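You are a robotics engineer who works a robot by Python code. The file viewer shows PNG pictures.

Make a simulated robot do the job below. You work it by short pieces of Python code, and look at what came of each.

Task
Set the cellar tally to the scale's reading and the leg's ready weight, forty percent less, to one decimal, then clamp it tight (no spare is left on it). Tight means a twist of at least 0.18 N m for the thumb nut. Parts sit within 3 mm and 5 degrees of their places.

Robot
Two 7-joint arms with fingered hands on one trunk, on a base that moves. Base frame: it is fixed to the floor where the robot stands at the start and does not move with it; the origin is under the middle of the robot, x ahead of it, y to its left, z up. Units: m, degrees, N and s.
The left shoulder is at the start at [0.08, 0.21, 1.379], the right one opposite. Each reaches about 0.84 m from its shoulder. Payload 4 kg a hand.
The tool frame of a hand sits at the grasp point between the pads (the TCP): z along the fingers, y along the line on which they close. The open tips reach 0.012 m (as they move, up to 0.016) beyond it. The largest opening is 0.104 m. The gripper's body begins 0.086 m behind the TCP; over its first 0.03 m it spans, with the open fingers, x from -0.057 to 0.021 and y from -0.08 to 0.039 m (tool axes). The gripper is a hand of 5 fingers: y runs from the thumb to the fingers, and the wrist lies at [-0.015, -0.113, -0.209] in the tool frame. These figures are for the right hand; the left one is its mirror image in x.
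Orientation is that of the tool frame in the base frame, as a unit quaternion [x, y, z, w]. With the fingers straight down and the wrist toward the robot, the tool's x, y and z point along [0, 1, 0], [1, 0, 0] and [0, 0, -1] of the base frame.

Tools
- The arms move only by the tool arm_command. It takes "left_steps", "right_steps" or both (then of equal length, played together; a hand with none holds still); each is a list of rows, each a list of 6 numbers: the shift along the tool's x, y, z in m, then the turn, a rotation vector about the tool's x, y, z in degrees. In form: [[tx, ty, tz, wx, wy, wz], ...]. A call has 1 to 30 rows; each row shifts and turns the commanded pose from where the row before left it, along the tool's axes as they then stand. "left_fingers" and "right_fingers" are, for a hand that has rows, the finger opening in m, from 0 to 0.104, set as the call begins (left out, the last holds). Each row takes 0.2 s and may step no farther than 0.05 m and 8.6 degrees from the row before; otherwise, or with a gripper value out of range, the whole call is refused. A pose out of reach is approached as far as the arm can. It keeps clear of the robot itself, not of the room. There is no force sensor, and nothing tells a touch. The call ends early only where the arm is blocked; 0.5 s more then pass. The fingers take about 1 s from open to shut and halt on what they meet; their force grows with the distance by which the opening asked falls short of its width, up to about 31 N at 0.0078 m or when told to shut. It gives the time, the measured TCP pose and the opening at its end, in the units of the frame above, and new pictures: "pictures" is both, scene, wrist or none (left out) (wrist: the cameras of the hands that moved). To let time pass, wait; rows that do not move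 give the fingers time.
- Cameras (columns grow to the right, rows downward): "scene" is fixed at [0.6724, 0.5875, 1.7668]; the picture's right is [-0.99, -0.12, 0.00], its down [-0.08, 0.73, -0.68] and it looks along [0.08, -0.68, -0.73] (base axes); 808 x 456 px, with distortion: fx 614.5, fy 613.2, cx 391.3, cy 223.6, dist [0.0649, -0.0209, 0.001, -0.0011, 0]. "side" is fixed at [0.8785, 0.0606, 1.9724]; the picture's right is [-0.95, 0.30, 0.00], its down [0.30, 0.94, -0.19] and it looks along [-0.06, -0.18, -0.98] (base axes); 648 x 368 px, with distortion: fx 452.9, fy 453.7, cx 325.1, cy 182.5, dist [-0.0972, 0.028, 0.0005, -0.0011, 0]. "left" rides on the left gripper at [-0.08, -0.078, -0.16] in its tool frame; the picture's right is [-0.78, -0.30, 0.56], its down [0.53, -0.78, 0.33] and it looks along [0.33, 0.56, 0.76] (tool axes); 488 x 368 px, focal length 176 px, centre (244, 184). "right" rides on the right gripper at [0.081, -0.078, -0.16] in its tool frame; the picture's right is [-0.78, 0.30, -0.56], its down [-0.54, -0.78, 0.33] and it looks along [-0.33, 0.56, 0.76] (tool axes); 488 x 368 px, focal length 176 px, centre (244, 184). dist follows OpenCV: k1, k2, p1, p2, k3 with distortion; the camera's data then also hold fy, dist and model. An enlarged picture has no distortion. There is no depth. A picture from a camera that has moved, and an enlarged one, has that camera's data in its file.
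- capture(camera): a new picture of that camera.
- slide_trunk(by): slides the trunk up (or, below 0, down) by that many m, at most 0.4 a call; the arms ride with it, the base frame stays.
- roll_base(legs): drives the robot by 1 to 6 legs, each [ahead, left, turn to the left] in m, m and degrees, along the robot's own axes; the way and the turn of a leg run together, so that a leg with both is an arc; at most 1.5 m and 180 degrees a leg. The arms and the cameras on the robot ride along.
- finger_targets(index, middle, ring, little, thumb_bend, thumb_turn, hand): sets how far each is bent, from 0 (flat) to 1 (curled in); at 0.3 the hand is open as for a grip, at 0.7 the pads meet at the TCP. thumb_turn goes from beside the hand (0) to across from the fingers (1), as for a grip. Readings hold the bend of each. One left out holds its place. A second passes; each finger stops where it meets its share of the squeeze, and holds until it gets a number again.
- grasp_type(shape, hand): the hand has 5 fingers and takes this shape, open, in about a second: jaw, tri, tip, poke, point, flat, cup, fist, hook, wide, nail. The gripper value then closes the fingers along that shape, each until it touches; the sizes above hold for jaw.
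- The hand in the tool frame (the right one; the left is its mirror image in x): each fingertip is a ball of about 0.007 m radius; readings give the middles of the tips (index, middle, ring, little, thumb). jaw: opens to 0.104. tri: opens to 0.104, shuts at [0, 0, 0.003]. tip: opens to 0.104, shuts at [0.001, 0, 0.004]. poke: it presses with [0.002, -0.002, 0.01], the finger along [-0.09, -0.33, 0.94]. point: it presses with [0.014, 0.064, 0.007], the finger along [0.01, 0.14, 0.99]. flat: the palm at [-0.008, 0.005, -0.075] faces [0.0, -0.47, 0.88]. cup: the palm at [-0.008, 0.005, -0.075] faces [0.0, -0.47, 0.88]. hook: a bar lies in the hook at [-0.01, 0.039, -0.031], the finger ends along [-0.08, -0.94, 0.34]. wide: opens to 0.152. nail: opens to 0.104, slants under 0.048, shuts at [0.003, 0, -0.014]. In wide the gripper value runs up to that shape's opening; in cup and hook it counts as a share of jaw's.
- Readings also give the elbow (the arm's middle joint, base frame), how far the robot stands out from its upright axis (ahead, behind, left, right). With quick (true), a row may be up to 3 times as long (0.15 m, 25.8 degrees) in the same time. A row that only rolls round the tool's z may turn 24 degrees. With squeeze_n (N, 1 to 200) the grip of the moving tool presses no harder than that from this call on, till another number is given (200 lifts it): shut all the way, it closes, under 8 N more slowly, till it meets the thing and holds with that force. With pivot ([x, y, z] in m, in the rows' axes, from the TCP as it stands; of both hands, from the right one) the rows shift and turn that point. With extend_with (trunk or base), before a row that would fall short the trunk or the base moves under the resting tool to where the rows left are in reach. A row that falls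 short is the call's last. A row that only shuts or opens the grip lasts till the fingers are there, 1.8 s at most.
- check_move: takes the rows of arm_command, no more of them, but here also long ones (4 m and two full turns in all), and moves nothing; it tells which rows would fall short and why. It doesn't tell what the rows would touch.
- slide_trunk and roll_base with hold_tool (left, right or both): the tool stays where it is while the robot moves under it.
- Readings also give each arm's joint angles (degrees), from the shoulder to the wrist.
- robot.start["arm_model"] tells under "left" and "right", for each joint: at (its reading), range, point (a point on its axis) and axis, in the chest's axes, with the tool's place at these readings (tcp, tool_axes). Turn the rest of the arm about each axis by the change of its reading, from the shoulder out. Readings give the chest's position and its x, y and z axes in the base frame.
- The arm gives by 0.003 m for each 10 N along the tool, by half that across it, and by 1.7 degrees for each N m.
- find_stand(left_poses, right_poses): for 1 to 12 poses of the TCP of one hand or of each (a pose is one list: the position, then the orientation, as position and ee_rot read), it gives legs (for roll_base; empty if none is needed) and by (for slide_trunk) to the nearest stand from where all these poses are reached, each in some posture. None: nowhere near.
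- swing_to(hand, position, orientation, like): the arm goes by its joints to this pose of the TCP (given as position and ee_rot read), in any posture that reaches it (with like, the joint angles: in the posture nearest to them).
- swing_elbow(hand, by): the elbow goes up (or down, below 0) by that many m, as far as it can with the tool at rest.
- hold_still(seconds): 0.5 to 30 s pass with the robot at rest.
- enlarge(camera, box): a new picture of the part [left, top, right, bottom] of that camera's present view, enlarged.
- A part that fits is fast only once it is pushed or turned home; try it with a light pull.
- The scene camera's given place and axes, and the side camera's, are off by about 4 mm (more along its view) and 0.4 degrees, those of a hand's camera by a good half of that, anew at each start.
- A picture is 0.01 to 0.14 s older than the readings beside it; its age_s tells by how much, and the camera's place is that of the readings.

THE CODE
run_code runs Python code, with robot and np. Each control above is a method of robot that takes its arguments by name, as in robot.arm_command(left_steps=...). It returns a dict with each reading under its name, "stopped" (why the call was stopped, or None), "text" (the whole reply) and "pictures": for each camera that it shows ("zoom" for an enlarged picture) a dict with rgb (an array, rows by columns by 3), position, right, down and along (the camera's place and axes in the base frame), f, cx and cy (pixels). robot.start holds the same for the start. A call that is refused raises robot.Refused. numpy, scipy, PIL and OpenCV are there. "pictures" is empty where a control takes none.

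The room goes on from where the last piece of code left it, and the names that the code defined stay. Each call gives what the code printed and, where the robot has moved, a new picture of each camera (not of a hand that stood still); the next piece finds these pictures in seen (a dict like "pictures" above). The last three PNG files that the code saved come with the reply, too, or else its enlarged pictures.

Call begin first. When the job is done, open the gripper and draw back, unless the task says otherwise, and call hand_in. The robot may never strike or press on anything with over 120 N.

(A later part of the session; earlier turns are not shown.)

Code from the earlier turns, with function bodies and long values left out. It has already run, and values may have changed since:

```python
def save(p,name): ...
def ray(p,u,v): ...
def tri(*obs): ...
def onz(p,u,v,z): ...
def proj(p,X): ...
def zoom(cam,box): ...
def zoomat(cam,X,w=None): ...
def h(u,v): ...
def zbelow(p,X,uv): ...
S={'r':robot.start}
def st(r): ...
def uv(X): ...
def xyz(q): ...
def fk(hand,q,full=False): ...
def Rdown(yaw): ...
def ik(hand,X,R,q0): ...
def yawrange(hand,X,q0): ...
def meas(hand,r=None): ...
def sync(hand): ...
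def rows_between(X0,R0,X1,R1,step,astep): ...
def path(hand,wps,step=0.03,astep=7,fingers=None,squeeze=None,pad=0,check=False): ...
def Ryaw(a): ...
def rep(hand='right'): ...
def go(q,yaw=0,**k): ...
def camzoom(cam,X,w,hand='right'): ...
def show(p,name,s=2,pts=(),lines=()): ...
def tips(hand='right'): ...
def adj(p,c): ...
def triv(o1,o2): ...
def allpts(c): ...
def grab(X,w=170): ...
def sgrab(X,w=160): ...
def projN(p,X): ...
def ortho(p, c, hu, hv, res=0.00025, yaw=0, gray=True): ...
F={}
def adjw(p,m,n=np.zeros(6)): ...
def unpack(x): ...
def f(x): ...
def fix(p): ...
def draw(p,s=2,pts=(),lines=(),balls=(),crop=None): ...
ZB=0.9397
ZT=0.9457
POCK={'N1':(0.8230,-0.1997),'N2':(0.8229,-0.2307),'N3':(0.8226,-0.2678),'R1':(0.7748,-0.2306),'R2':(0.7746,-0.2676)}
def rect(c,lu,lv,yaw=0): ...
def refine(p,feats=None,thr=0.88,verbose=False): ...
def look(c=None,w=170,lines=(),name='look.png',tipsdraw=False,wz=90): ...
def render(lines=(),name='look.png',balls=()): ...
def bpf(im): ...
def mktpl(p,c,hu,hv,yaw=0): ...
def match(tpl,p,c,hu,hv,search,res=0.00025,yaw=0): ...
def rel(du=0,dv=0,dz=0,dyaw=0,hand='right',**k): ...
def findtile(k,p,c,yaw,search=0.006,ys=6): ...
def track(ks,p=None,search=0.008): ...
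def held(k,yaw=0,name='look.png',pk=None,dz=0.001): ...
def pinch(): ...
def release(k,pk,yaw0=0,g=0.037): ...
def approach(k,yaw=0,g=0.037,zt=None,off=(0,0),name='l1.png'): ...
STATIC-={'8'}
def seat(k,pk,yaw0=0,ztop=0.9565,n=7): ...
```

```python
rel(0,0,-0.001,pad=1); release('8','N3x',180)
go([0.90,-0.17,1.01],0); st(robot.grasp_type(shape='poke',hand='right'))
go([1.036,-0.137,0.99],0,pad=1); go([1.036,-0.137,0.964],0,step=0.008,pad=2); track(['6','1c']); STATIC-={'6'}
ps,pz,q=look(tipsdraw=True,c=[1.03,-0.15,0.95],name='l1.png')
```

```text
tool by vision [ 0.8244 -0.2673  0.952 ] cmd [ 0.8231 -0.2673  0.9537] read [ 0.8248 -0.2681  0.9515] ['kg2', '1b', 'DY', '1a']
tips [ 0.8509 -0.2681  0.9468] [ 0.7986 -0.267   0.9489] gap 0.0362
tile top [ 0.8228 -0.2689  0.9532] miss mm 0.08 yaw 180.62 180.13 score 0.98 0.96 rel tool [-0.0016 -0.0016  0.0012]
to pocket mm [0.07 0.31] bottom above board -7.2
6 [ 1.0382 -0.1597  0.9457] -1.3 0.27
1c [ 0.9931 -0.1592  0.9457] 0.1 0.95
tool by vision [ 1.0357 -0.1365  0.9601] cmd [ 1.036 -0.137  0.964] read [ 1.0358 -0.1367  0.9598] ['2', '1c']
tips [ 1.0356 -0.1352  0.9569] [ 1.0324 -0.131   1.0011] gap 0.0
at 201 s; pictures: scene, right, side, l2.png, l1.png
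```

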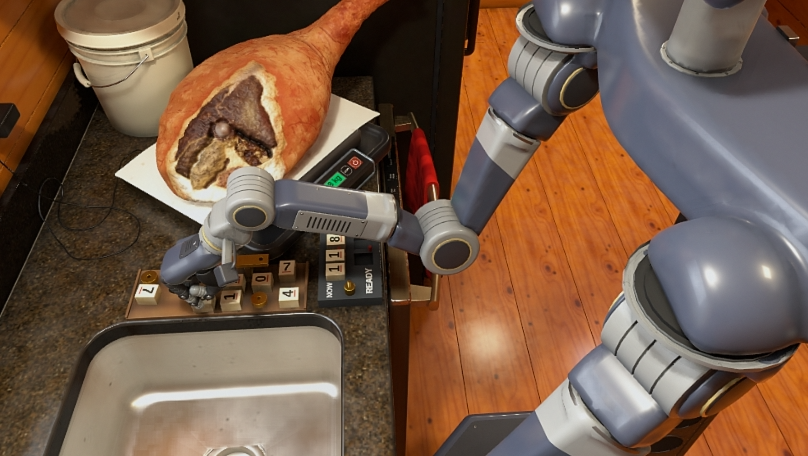

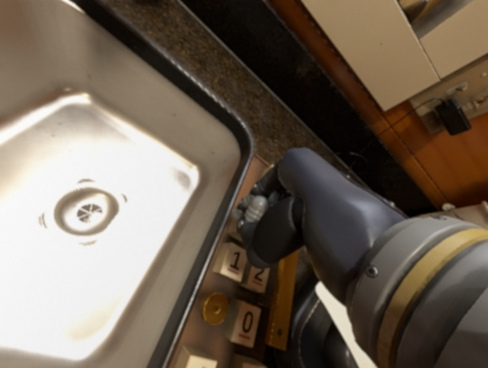

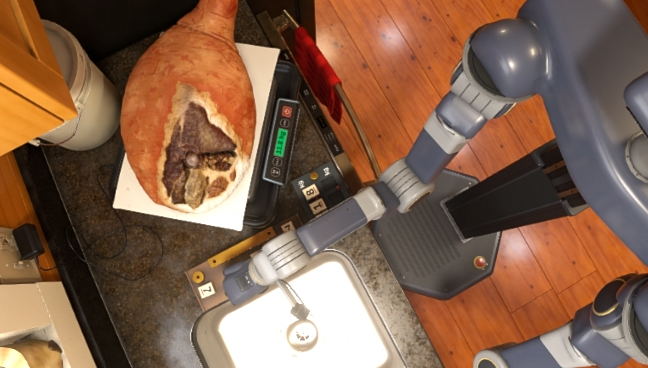

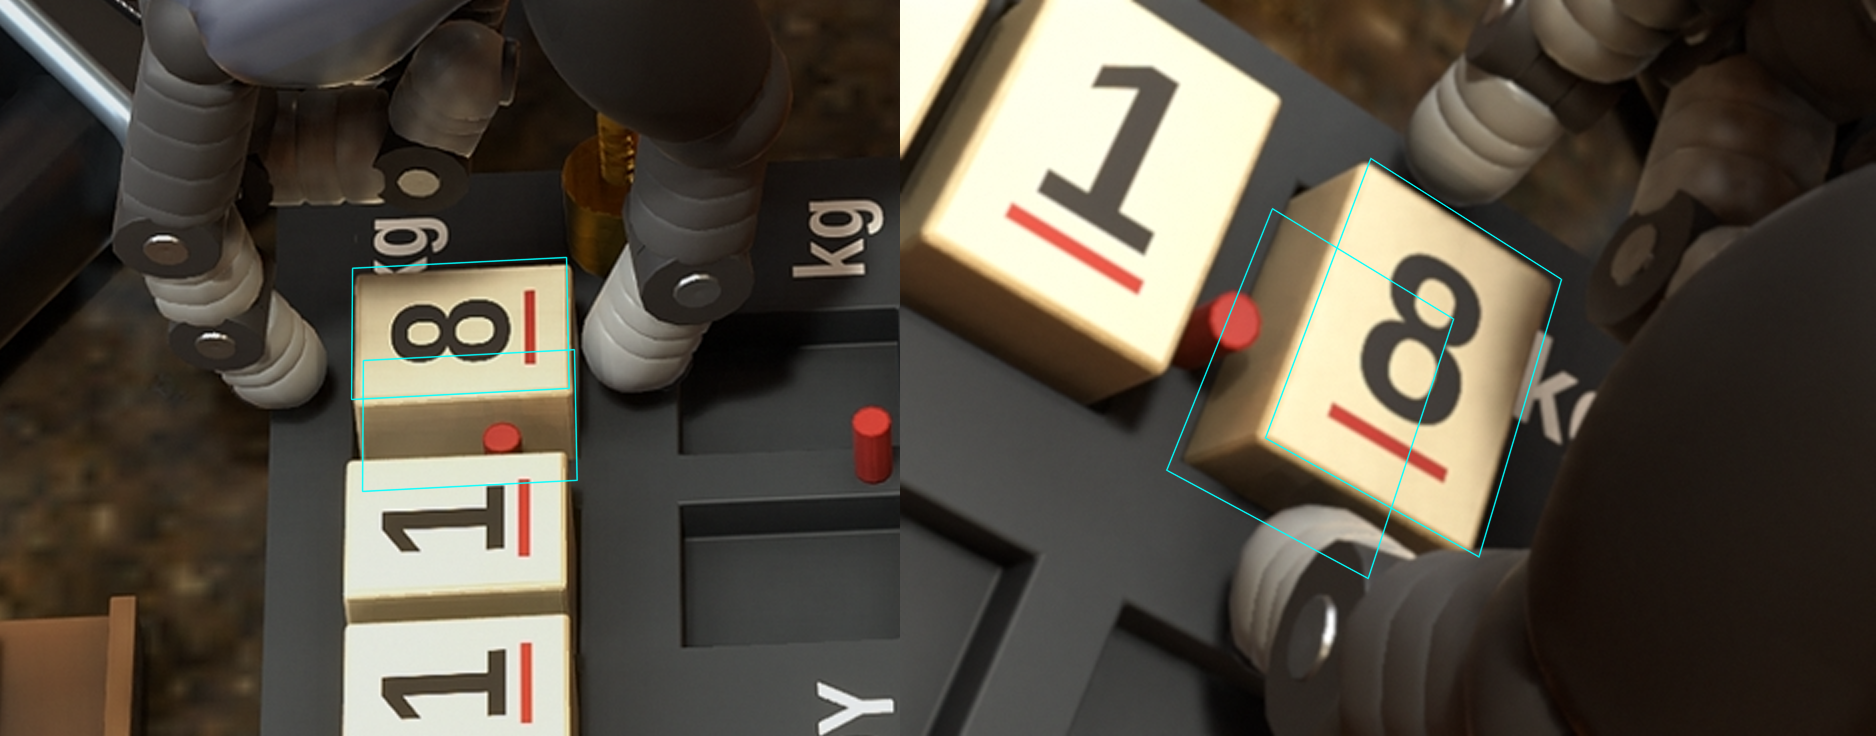

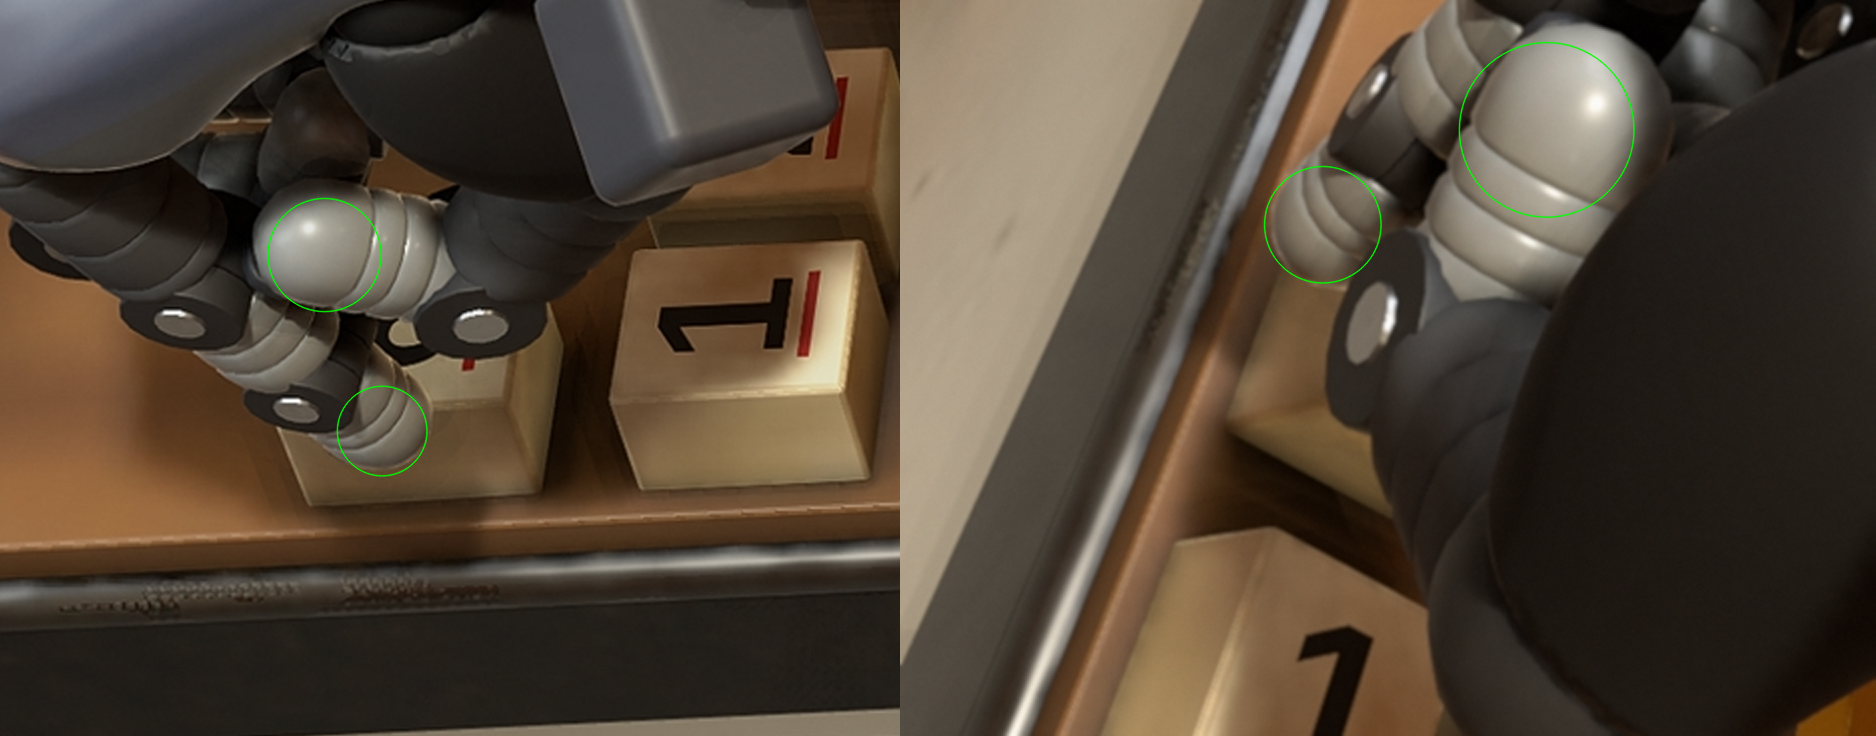

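```python
rel(0.0015,0,-0.015,step=0.003,pad=1); rel(0.001,-0.029,0,step=0.002,pad=1); rel(0,0.004,0,step=0.002); rel(0,0,0.015,step=0.005); rel(-0.04,0,0.04,step=0.015)
st(robot.grasp_type(shape='tip',hand='right'))
F['6']['c']=np.array([1.039,-0.184,ZT]); track(['6','1c','2']); STATIC|={'6'}
Xv=approach('1c',g=0.036,off=(0.002,0.001))
```

```text
6 [ 1.0393 -0.184   0.9457] 2.3 0.97
1c [ 0.9931 -0.1592  0.9457] 0.4 0.98
2 [ 0.993  -0.1932  0.9457] -0.1 0.98
tool by vision [ 0.9943 -0.1597  0.9614] cmd [ 0.9931 -0.1592  0.9637] read [ 0.9943 -0.1601  0.9621] ['0', '1c']
tips [ 1.0191 -0.1596  0.9569] [ 0.9684 -0.1594  0.9587] gap 0.0337
at 214 s; pictures: scene, right, side, l1.png
```

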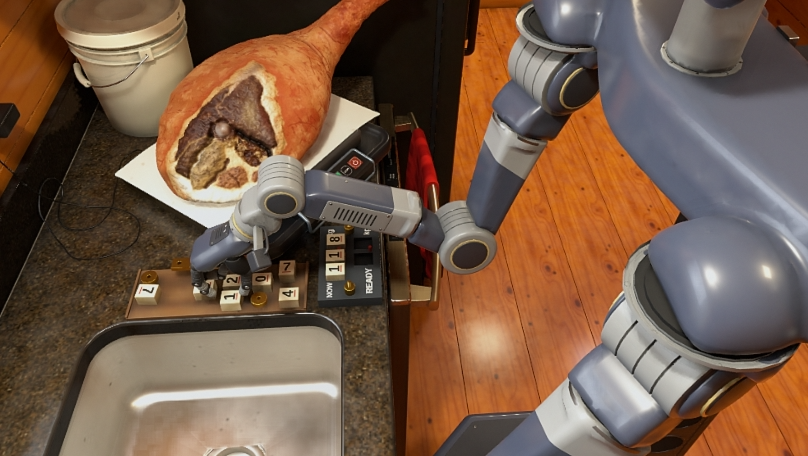

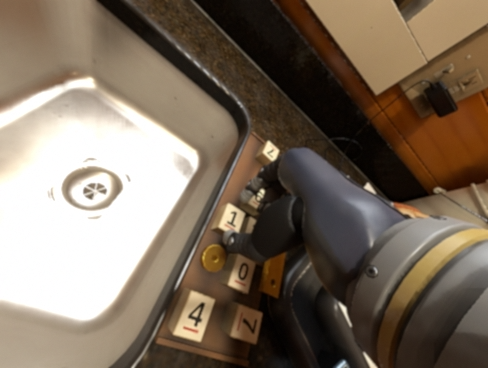

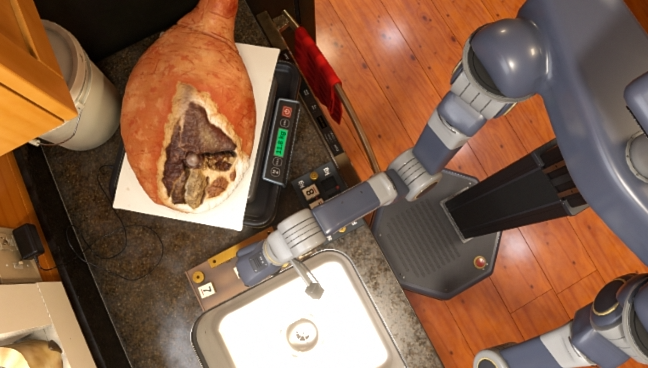

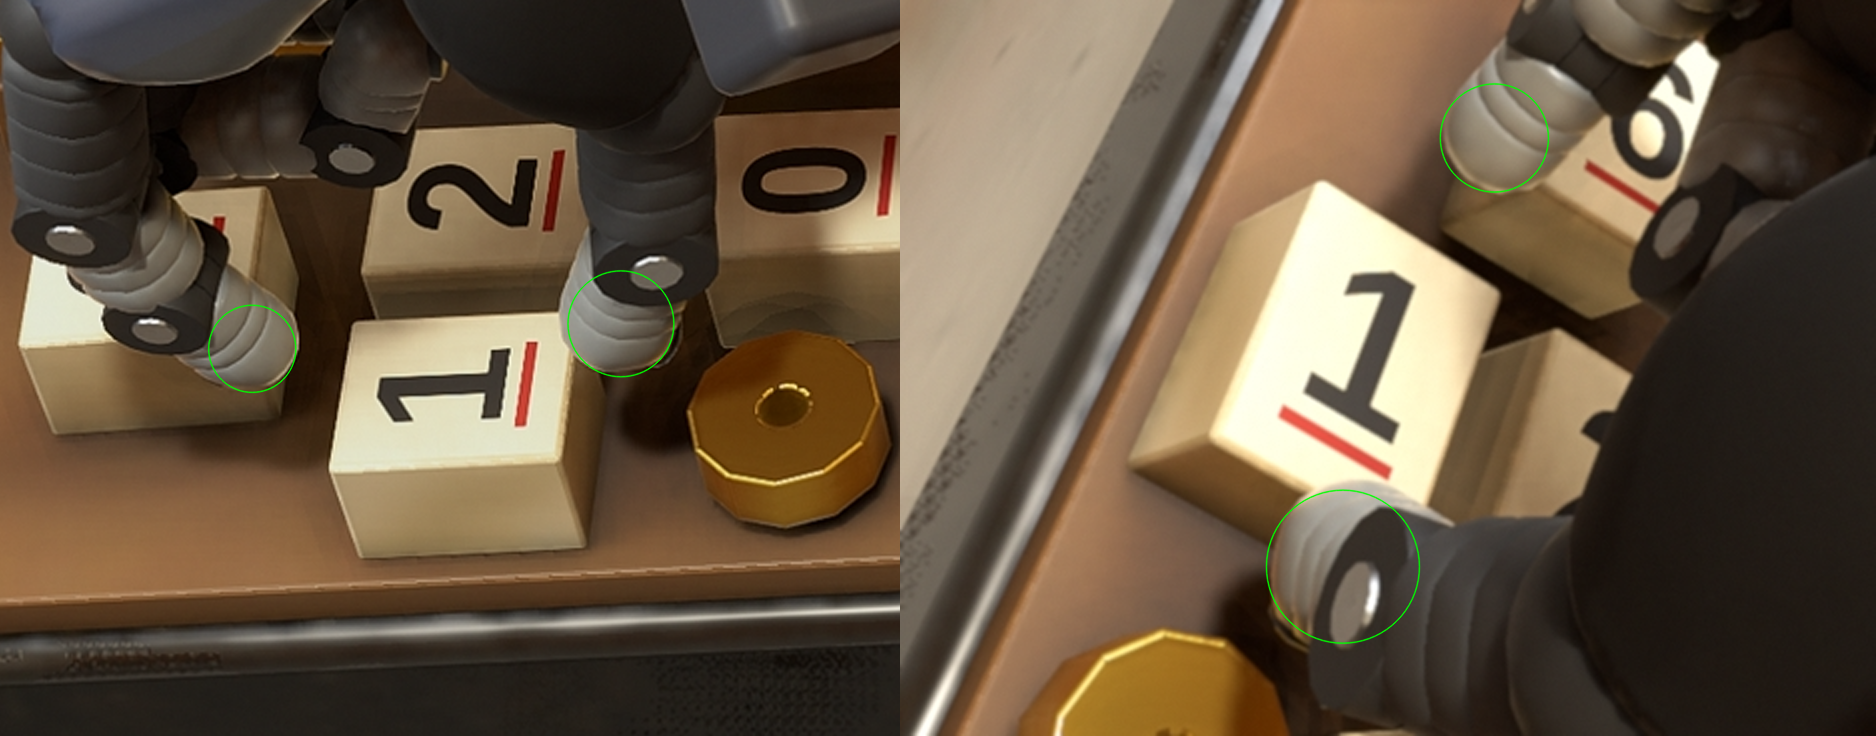

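```python
STATIC-={'1c'}
rel(-0.001,0,-0.0108,step=0.003,pad=1); rel(0.0075,0,0,step=0.002,pad=1); rel(-0.002,0,-0.003,step=0.002); rel(-0.0005,0,-0.0022,step=0.002,pad=1)
F['1c']['c'][0]+=0.005; track(['1c']); look(tipsdraw=True,c=[0.998,-0.16,0.95],name='l1.png')
pinch(); rel(0,0,0.015,step=0.005); rel(0,0,0.045,step=0.015)
go([0.7746,-0.2665,1.005],0,step=0.025); go([0.7746,-0.2665,0.979],0,step=0.01,pad=2); rep()
held('1c',pk='R2',name='l2.png',dz=0)
```

```text
1c [ 0.9977 -0.1598  0.9457] -0.5 0.97
tool by vision [ 0.9998 -0.1572  0.9469] cmd [ 0.9979 -0.1577  0.9477] read [ 0.9998 -0.1572  0.9469] None
tips [ 1.0245 -0.1571  0.9424] [ 0.9738 -0.1569  0.9442] gap 0.0338
gap 0.0266
right uv [ 0.776  -0.2677  0.9778] yaw 0.19 err mm [ 1.4 -1.2 -1.2] rot err [0.18 0.15 0.19] gap 0.0266 q [-12.4, -13.9, 25.8, 132.4, 12.4, -83.1, -7.8] chest [0.4217, 0.0487, 1.3086]
tool by vision [ 0.7757 -0.2676  0.9776] cmd [ 0.7746 -0.2665  0.979 ] read [ 0.776  -0.2677  0.9778] ['1b', 'DY', 'RE']
tips [ 0.7944 -0.2677  0.9733] [ 0.7527 -0.268   0.9751] gap 0.0266
tile top [ 0.7751 -0.2704  0.9776] miss mm 0.19 yaw -1.24 -1.1 score 0.96 0.94 rel tool [-0.0006 -0.0027 -0.    ]
to pocket mm [-0.47  2.77] bottom above board 17.2
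at 225 s; pictures: scene, right, side, l1.png, l2.png
```

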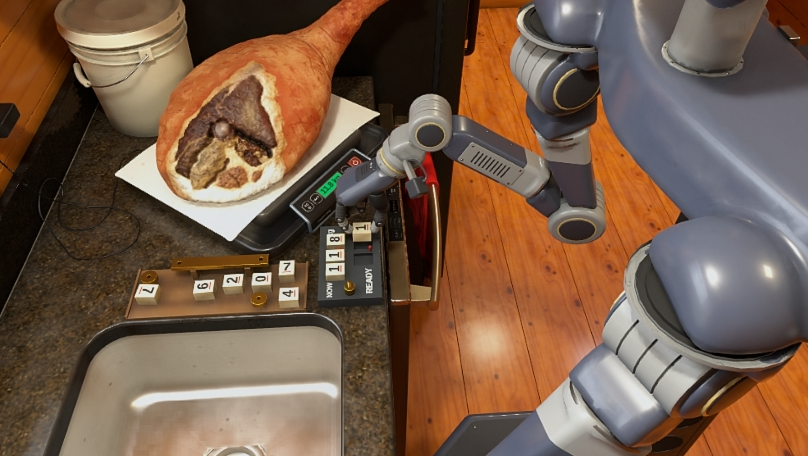

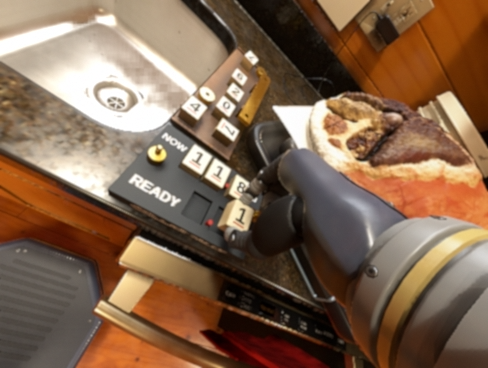

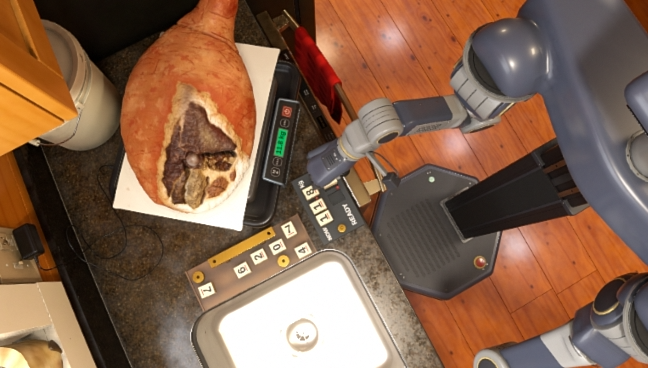

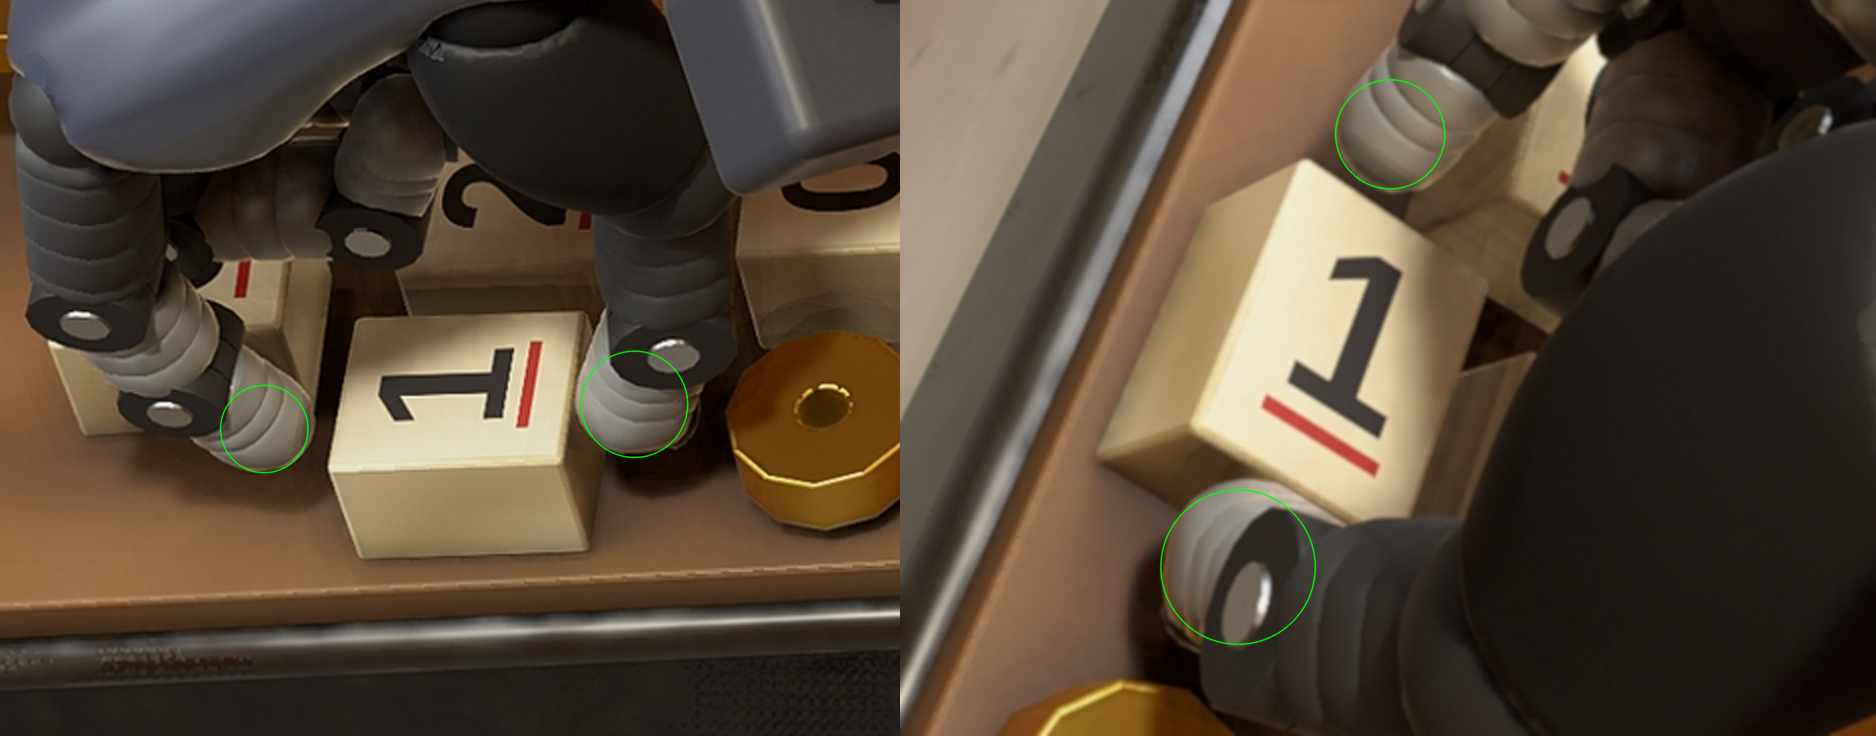

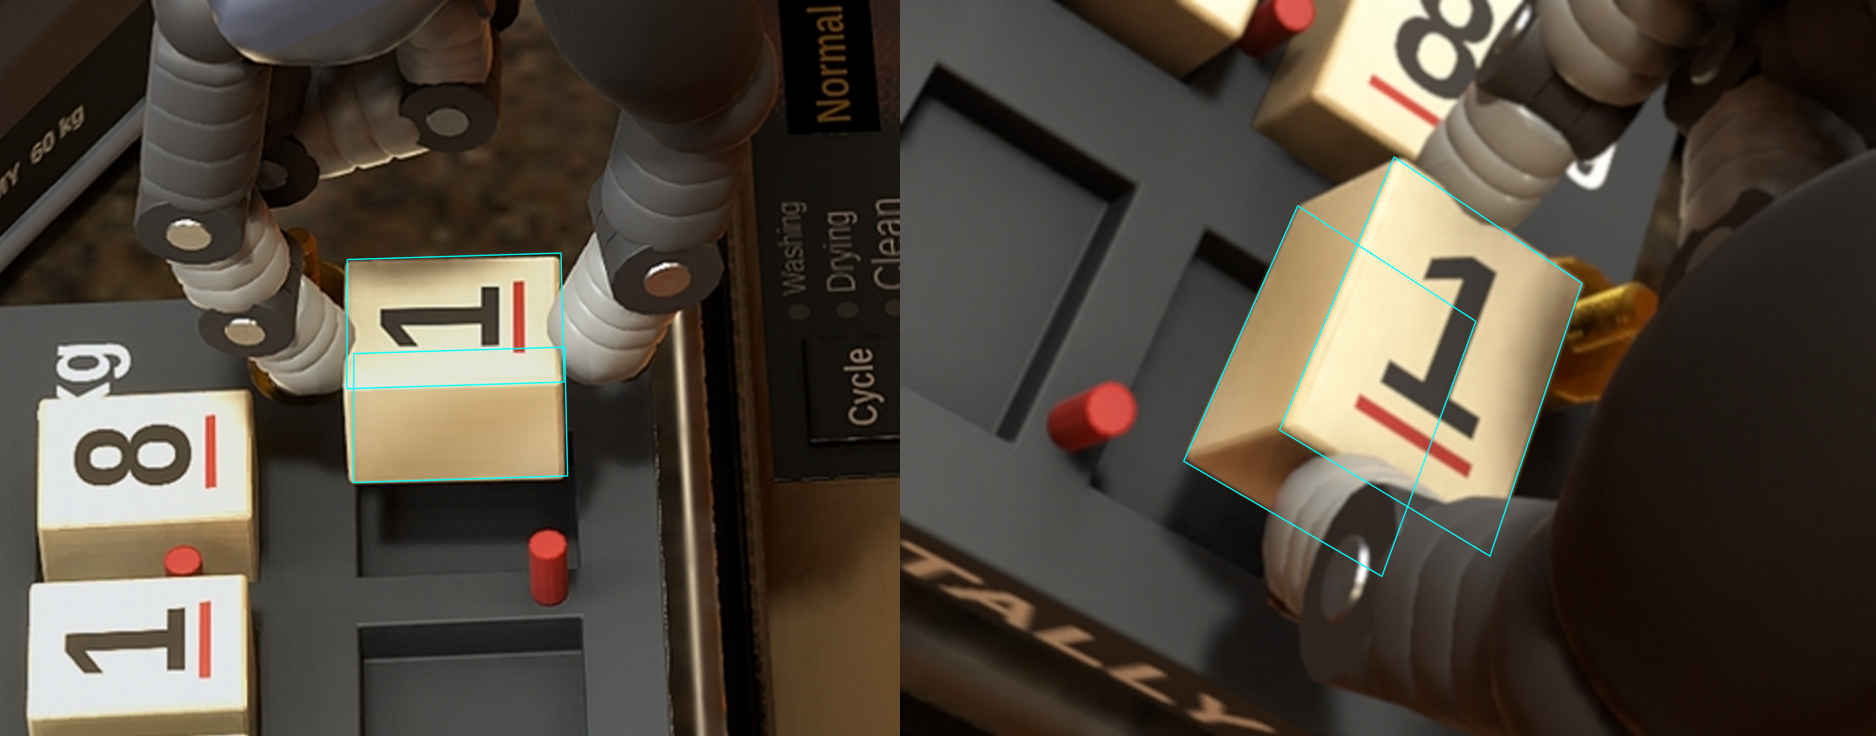

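```python
seat('1c','R2',ztop=0.9568)
```

```text
tool by vision [ 0.7765 -0.2635  0.9617] cmd [ 0.7741 -0.2637  0.9636] read [ 0.7765 -0.265   0.9619] ['1b', 'DY', 'RE']
tips [ 0.7969 -0.2638  0.9574] [ 0.755  -0.2646  0.958 ] gap 0.0266
tile top [ 0.7742 -0.2679  0.9614] miss mm 0.17 yaw 1.32 1.21 score 0.97 0.94 rel tool [-0.0023 -0.0044 -0.0002]
to pocket mm [0.45 0.28] bottom above board 1.0
tool by vision [ 0.777  -0.2641  0.9629] cmd [ 0.7743 -0.2636  0.9636] read [ 0.7772 -0.2642  0.963 ] ['1b', 'DY', 'RE']
tips [ 0.7974 -0.2645  0.9586] [ 0.7555 -0.2649  0.9592] gap 0.0266
tile top [ 0.7741 -0.2672  0.9622] miss mm 0.17 yaw 0.88 0.76 score 0.97 0.95 rel tool [-0.0029 -0.0031 -0.0006]
to pocket mm [ 0.47 -0.42] bottom above board 1.8
tool by vision [ 0.7768 -0.2642  0.9628] cmd [ 0.7746 -0.2638  0.9636] read [ 0.7772 -0.2646  0.9626] ['DY', 'RE']
tips [ 0.7972 -0.2648  0.9585] [ 0.7546 -0.2644  0.9599] gap 0.0269
tile top [ 0.774  -0.2669  0.9623] miss mm 0.01 yaw -0.37 -0.48 score 0.99 0.95 rel tool [-0.0028 -0.0027 -0.0005]
to pocket mm [ 0.55 -0.66] bottom above board 1.9
tool by vision [ 0.7768 -0.2642  0.9628] cmd [ 0.7749 -0.2641  0.9636] read [ 0.7772 -0.2647  0.9626] ['DY', 'RE']
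tips [ 0.7972 -0.2649  0.9585] [ 0.7546 -0.2644  0.9599] gap 0.0269
tile top [ 0.7741 -0.2669  0.9622] miss mm 0.01 yaw -0.84 -0.83 score 0.99 0.96 rel tool [-0.0028 -0.0027 -0.0006]
to pocket mm [ 0.55 -0.7 ] bottom above board 1.8
tool by vision [ 0.7768 -0.2656  0.963 ] cmd [ 0.7751 -0.2645  0.9636] read [ 0.7763 -0.265   0.9628] ['DY', 'RE']
tips [ 0.7972 -0.2661  0.9588] [ 0.7546 -0.2659  0.96  ] gap 0.0269
tile top [ 0.7747 -0.2668  0.9619] miss mm 0.16 yaw -0.34 -0.62 score 0.97 0.94 rel tool [-0.0021 -0.0012 -0.0012]
to pocket mm [-0.15 -0.76] bottom above board 1.5
tool by vision [ 0.7759 -0.2639  0.9631] cmd [ 0.7751 -0.2649  0.9636] read [ 0.7767 -0.265   0.9636] ['DY', 'RE']
tips [ 0.7963 -0.2644  0.9589] [ 0.7537 -0.2642  0.9601] gap 0.0269
tile top [ 0.7748 -0.2677  0.9628] miss mm 0.42 yaw -0.74 -0.43 score 0.96 0.95 rel tool [-0.001  -0.0037 -0.0003]
to pocket mm [-0.22  0.05] bottom above board 2.4
tool by vision [ 0.7761 -0.2671  0.9572] cmd [ 0.7751 -0.2649  0.9577] read [ 0.7762 -0.2667  0.9568] ['DY', 'RE']
tips [ 0.7965 -0.2676  0.953 ] [ 0.7539 -0.2674  0.9542] gap 0.0269
tile top [ 0.7746 -0.2678  0.9562] miss mm 0.06 yaw -0.6 -0.61 score 0.98 0.95 rel tool [-0.0015 -0.0007 -0.001 ]
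to pocket mm [-0.01  0.19] bottom above board -4.2
right uv [ 0.7762 -0.2667  0.9568] yaw 0.51 err mm [ 1.2 -1.8 -0.9] rot err [ 0.    0.   -0.13] gap 0.0269 q [-12.5, -17.7, 23.9, 129.8, 12.2, -76.6, -6.9] chest [0.4216, 0.0486, 1.3086]
at 232 s; pictures: scene, right, side, l1.png, l2.png
```

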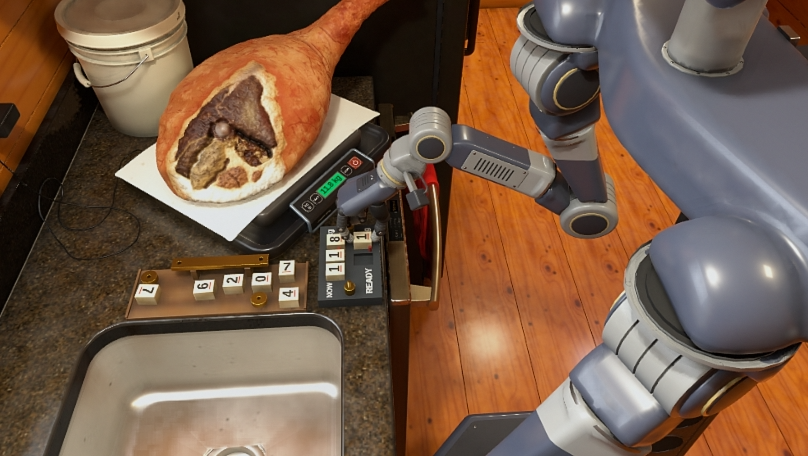

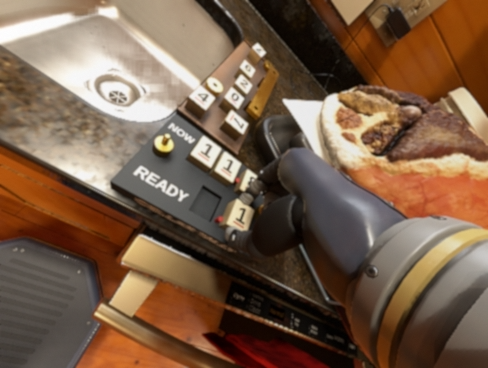

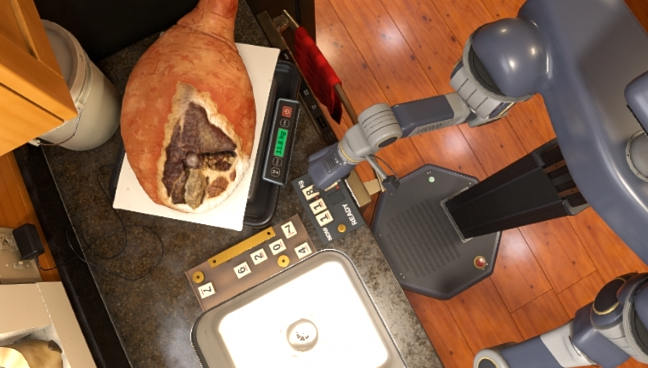

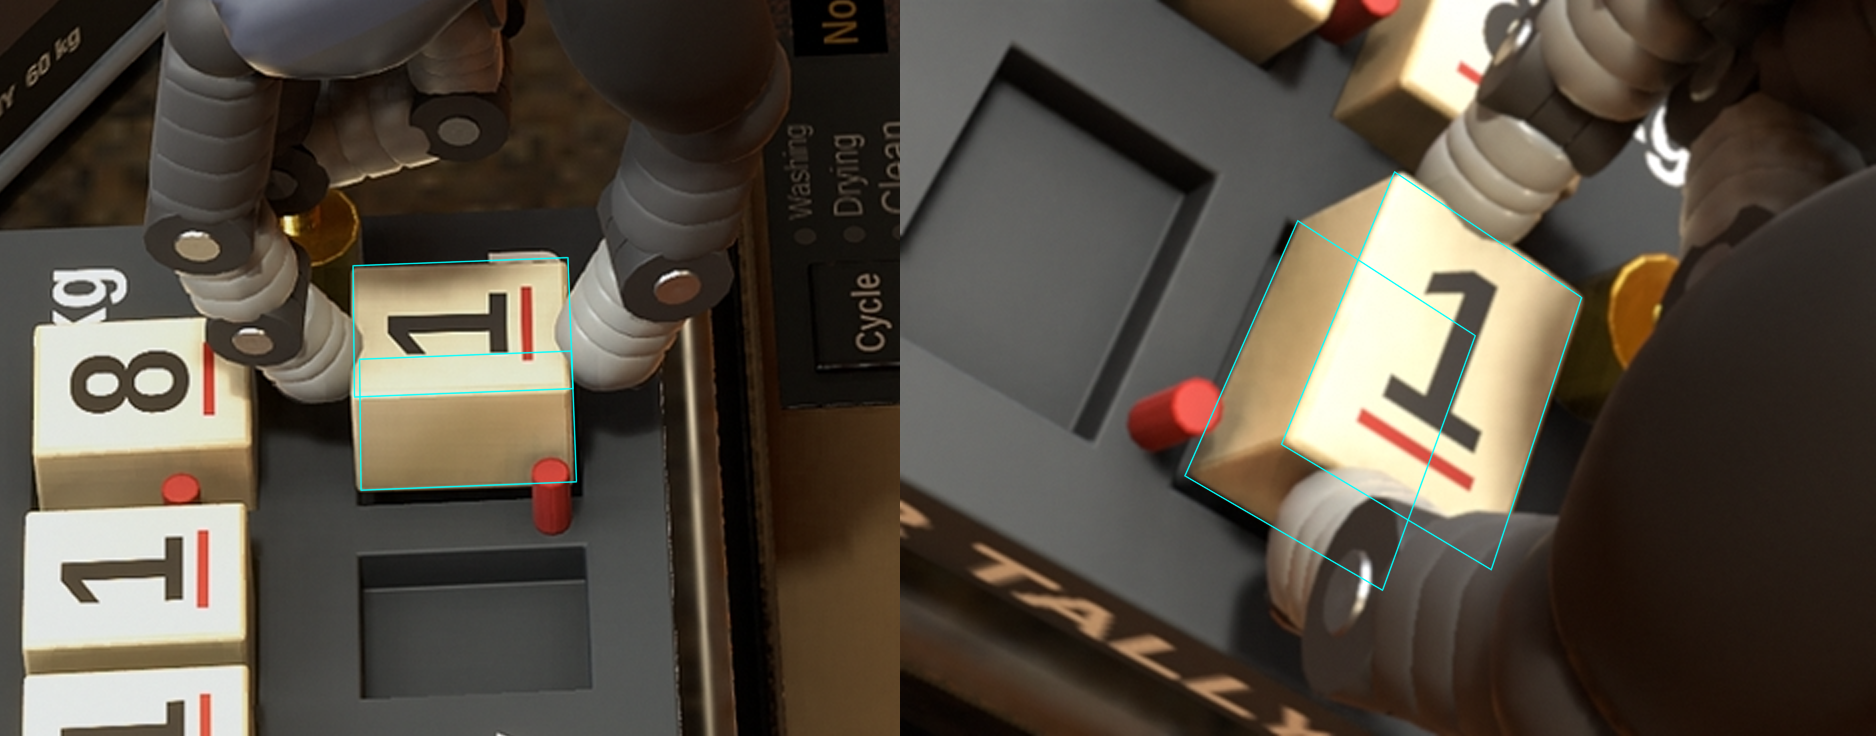

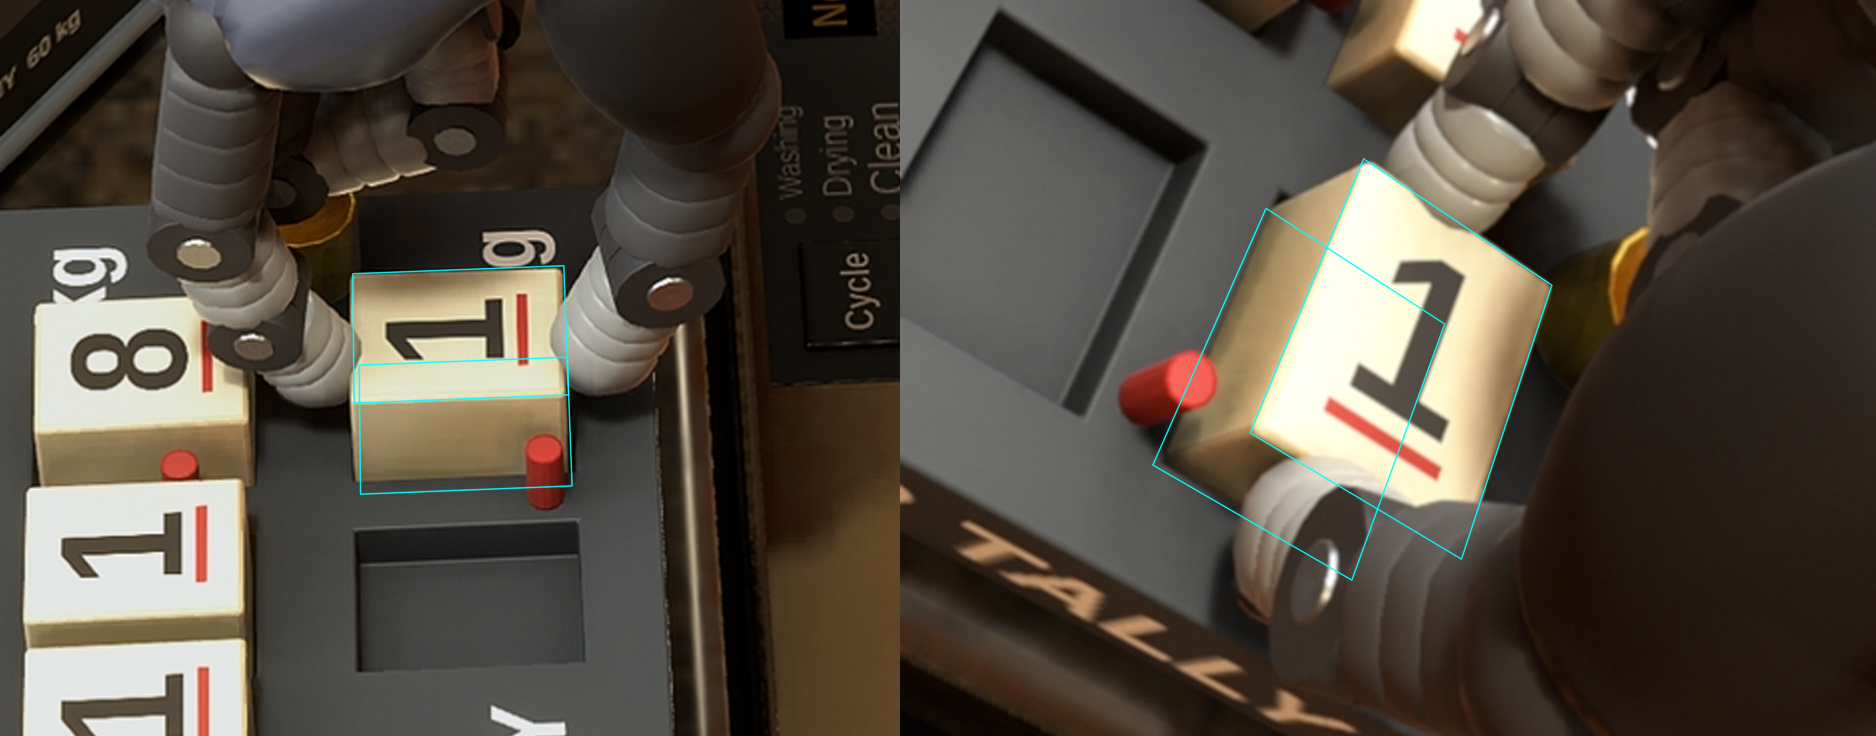

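```python
release('1c','R2',g=0.033)
go([0.88,-0.215,1.0],0,fingers=0.038)
print(path('right',[(xyz([0.9058,-0.2152,0.985]),Ryaw(-90)),(xyz([0.9058,-0.2152,0.945]),Ryaw(-90))],check=True))
track(['7near','4','0'])
```

```text
tool by vision [ 0.776  -0.2671  0.9573] cmd [ 0.7751 -0.2649  0.9577] read [ 0.7761 -0.2667  0.9569] ['DY', 'RE']
tips [ 0.7992 -0.2665  0.9535] [ 0.7518 -0.2674  0.9545] gap 0.0314
tile top [ 0.7748 -0.2672  0.9538] miss mm 0.07 yaw 0.35 0.49 score 0.98 0.96 rel tool [-0.0012 -0.0002 -0.0035]
to pocket mm [-0.23 -0.36] bottom above board -6.6
every row is in reach
right fingertips at the last pose, as now bent (base frame): [[0.936, -0.077, 0.938], [0.923, -0.049, 0.99], [0.905, -0.049, 0.997], [0.894, -0.049, 1.004], [0.926, -0.025, 0.939]]
7near [ 0.9057 -0.2149  0.9457] -0.3 0.97
4 [ 0.8993 -0.1588  0.9457] -0.2 0.97
0 [ 0.946  -0.1931  0.9457] 0.4 0.98
at 238 s; pictures: scene, right, side, l2.png
```

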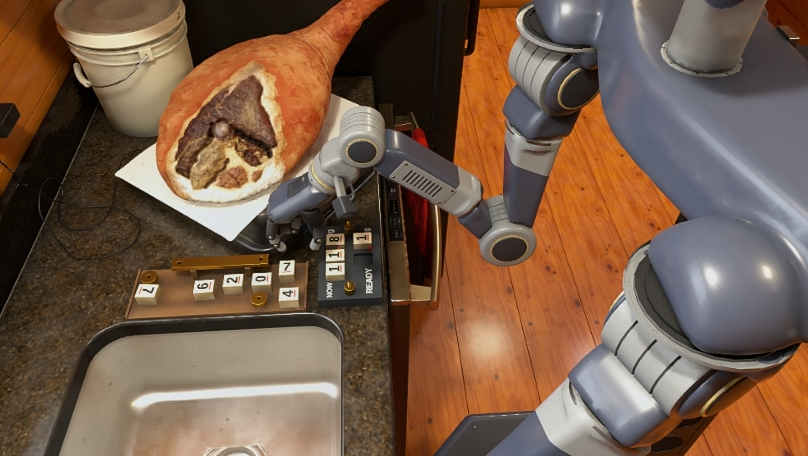

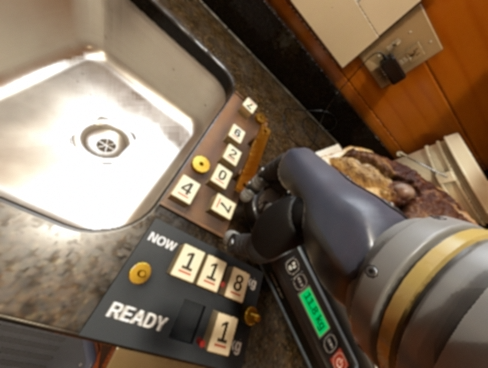

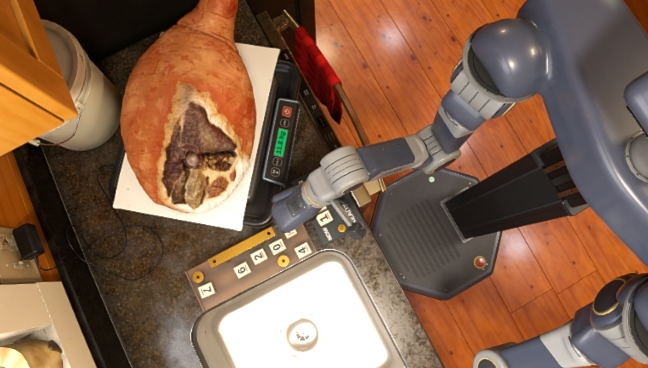

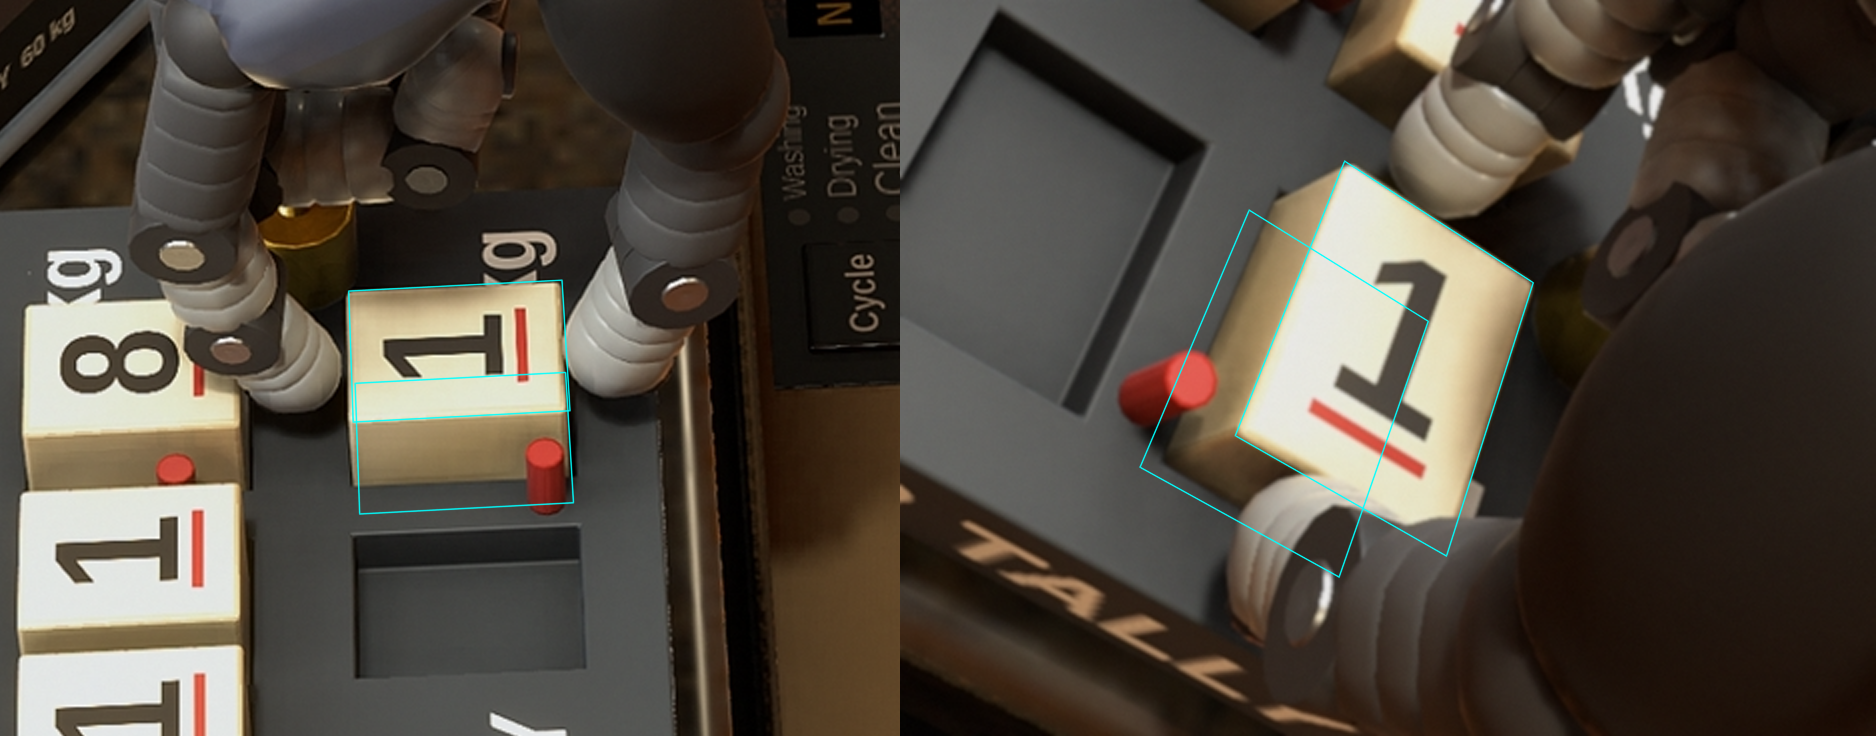

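```python
track(['8','1c'])
go([0.9058,-0.2152,0.985],0,step=0.015); go([0.9058,-0.2152,0.985],-90,astep=6,pad=1); rep()
c=F['7near']['c'].copy(); go([c[0],c[1],0.964],-90,step=0.008,pad=2)
ps,pz,q=look(tipsdraw=True,c=c+[0,0,0.005],name='l1.png'); Xv=uv(q['tool'][0]); rep()
```

```text
8 [ 0.8235 -0.2689  0.9532] 180.1 0.98
1c [ 0.7749 -0.2672  0.9538] 0.5 0.98
right uv [ 0.9074 -0.2162  0.9816] yaw -89.99 err mm [ 1.6 -1.  -3.4] rot err [-0.11  0.01  0.01] gap 0.0358 q [-37.7, 35.6, 28.5, 82.5, -58.1, -112.8, 80.6] chest [0.4223, 0.05, 1.3082]
tool by vision [ 0.908  -0.2151  0.9618] cmd [ 0.9057 -0.2149  0.964 ] read [ 0.9085 -0.215   0.9612] ['W', '0', 'NO', '4']
tips [ 0.9079 -0.2411  0.9573] [ 0.9087 -0.1881  0.9584] gap 0.0358
right uv [ 0.9085 -0.215   0.9612] yaw -89.87 err mm [ 2.8 -0.1 -2.8] rot err [-0.11  0.01  0.13] gap 0.0358 q [-40.6, 34.8, 33.2, 80.5, -58.7, -109.0, 82.5] chest [0.4223, 0.0501, 1.3082]
at 244 s; pictures: scene, right, side, l1.png
```

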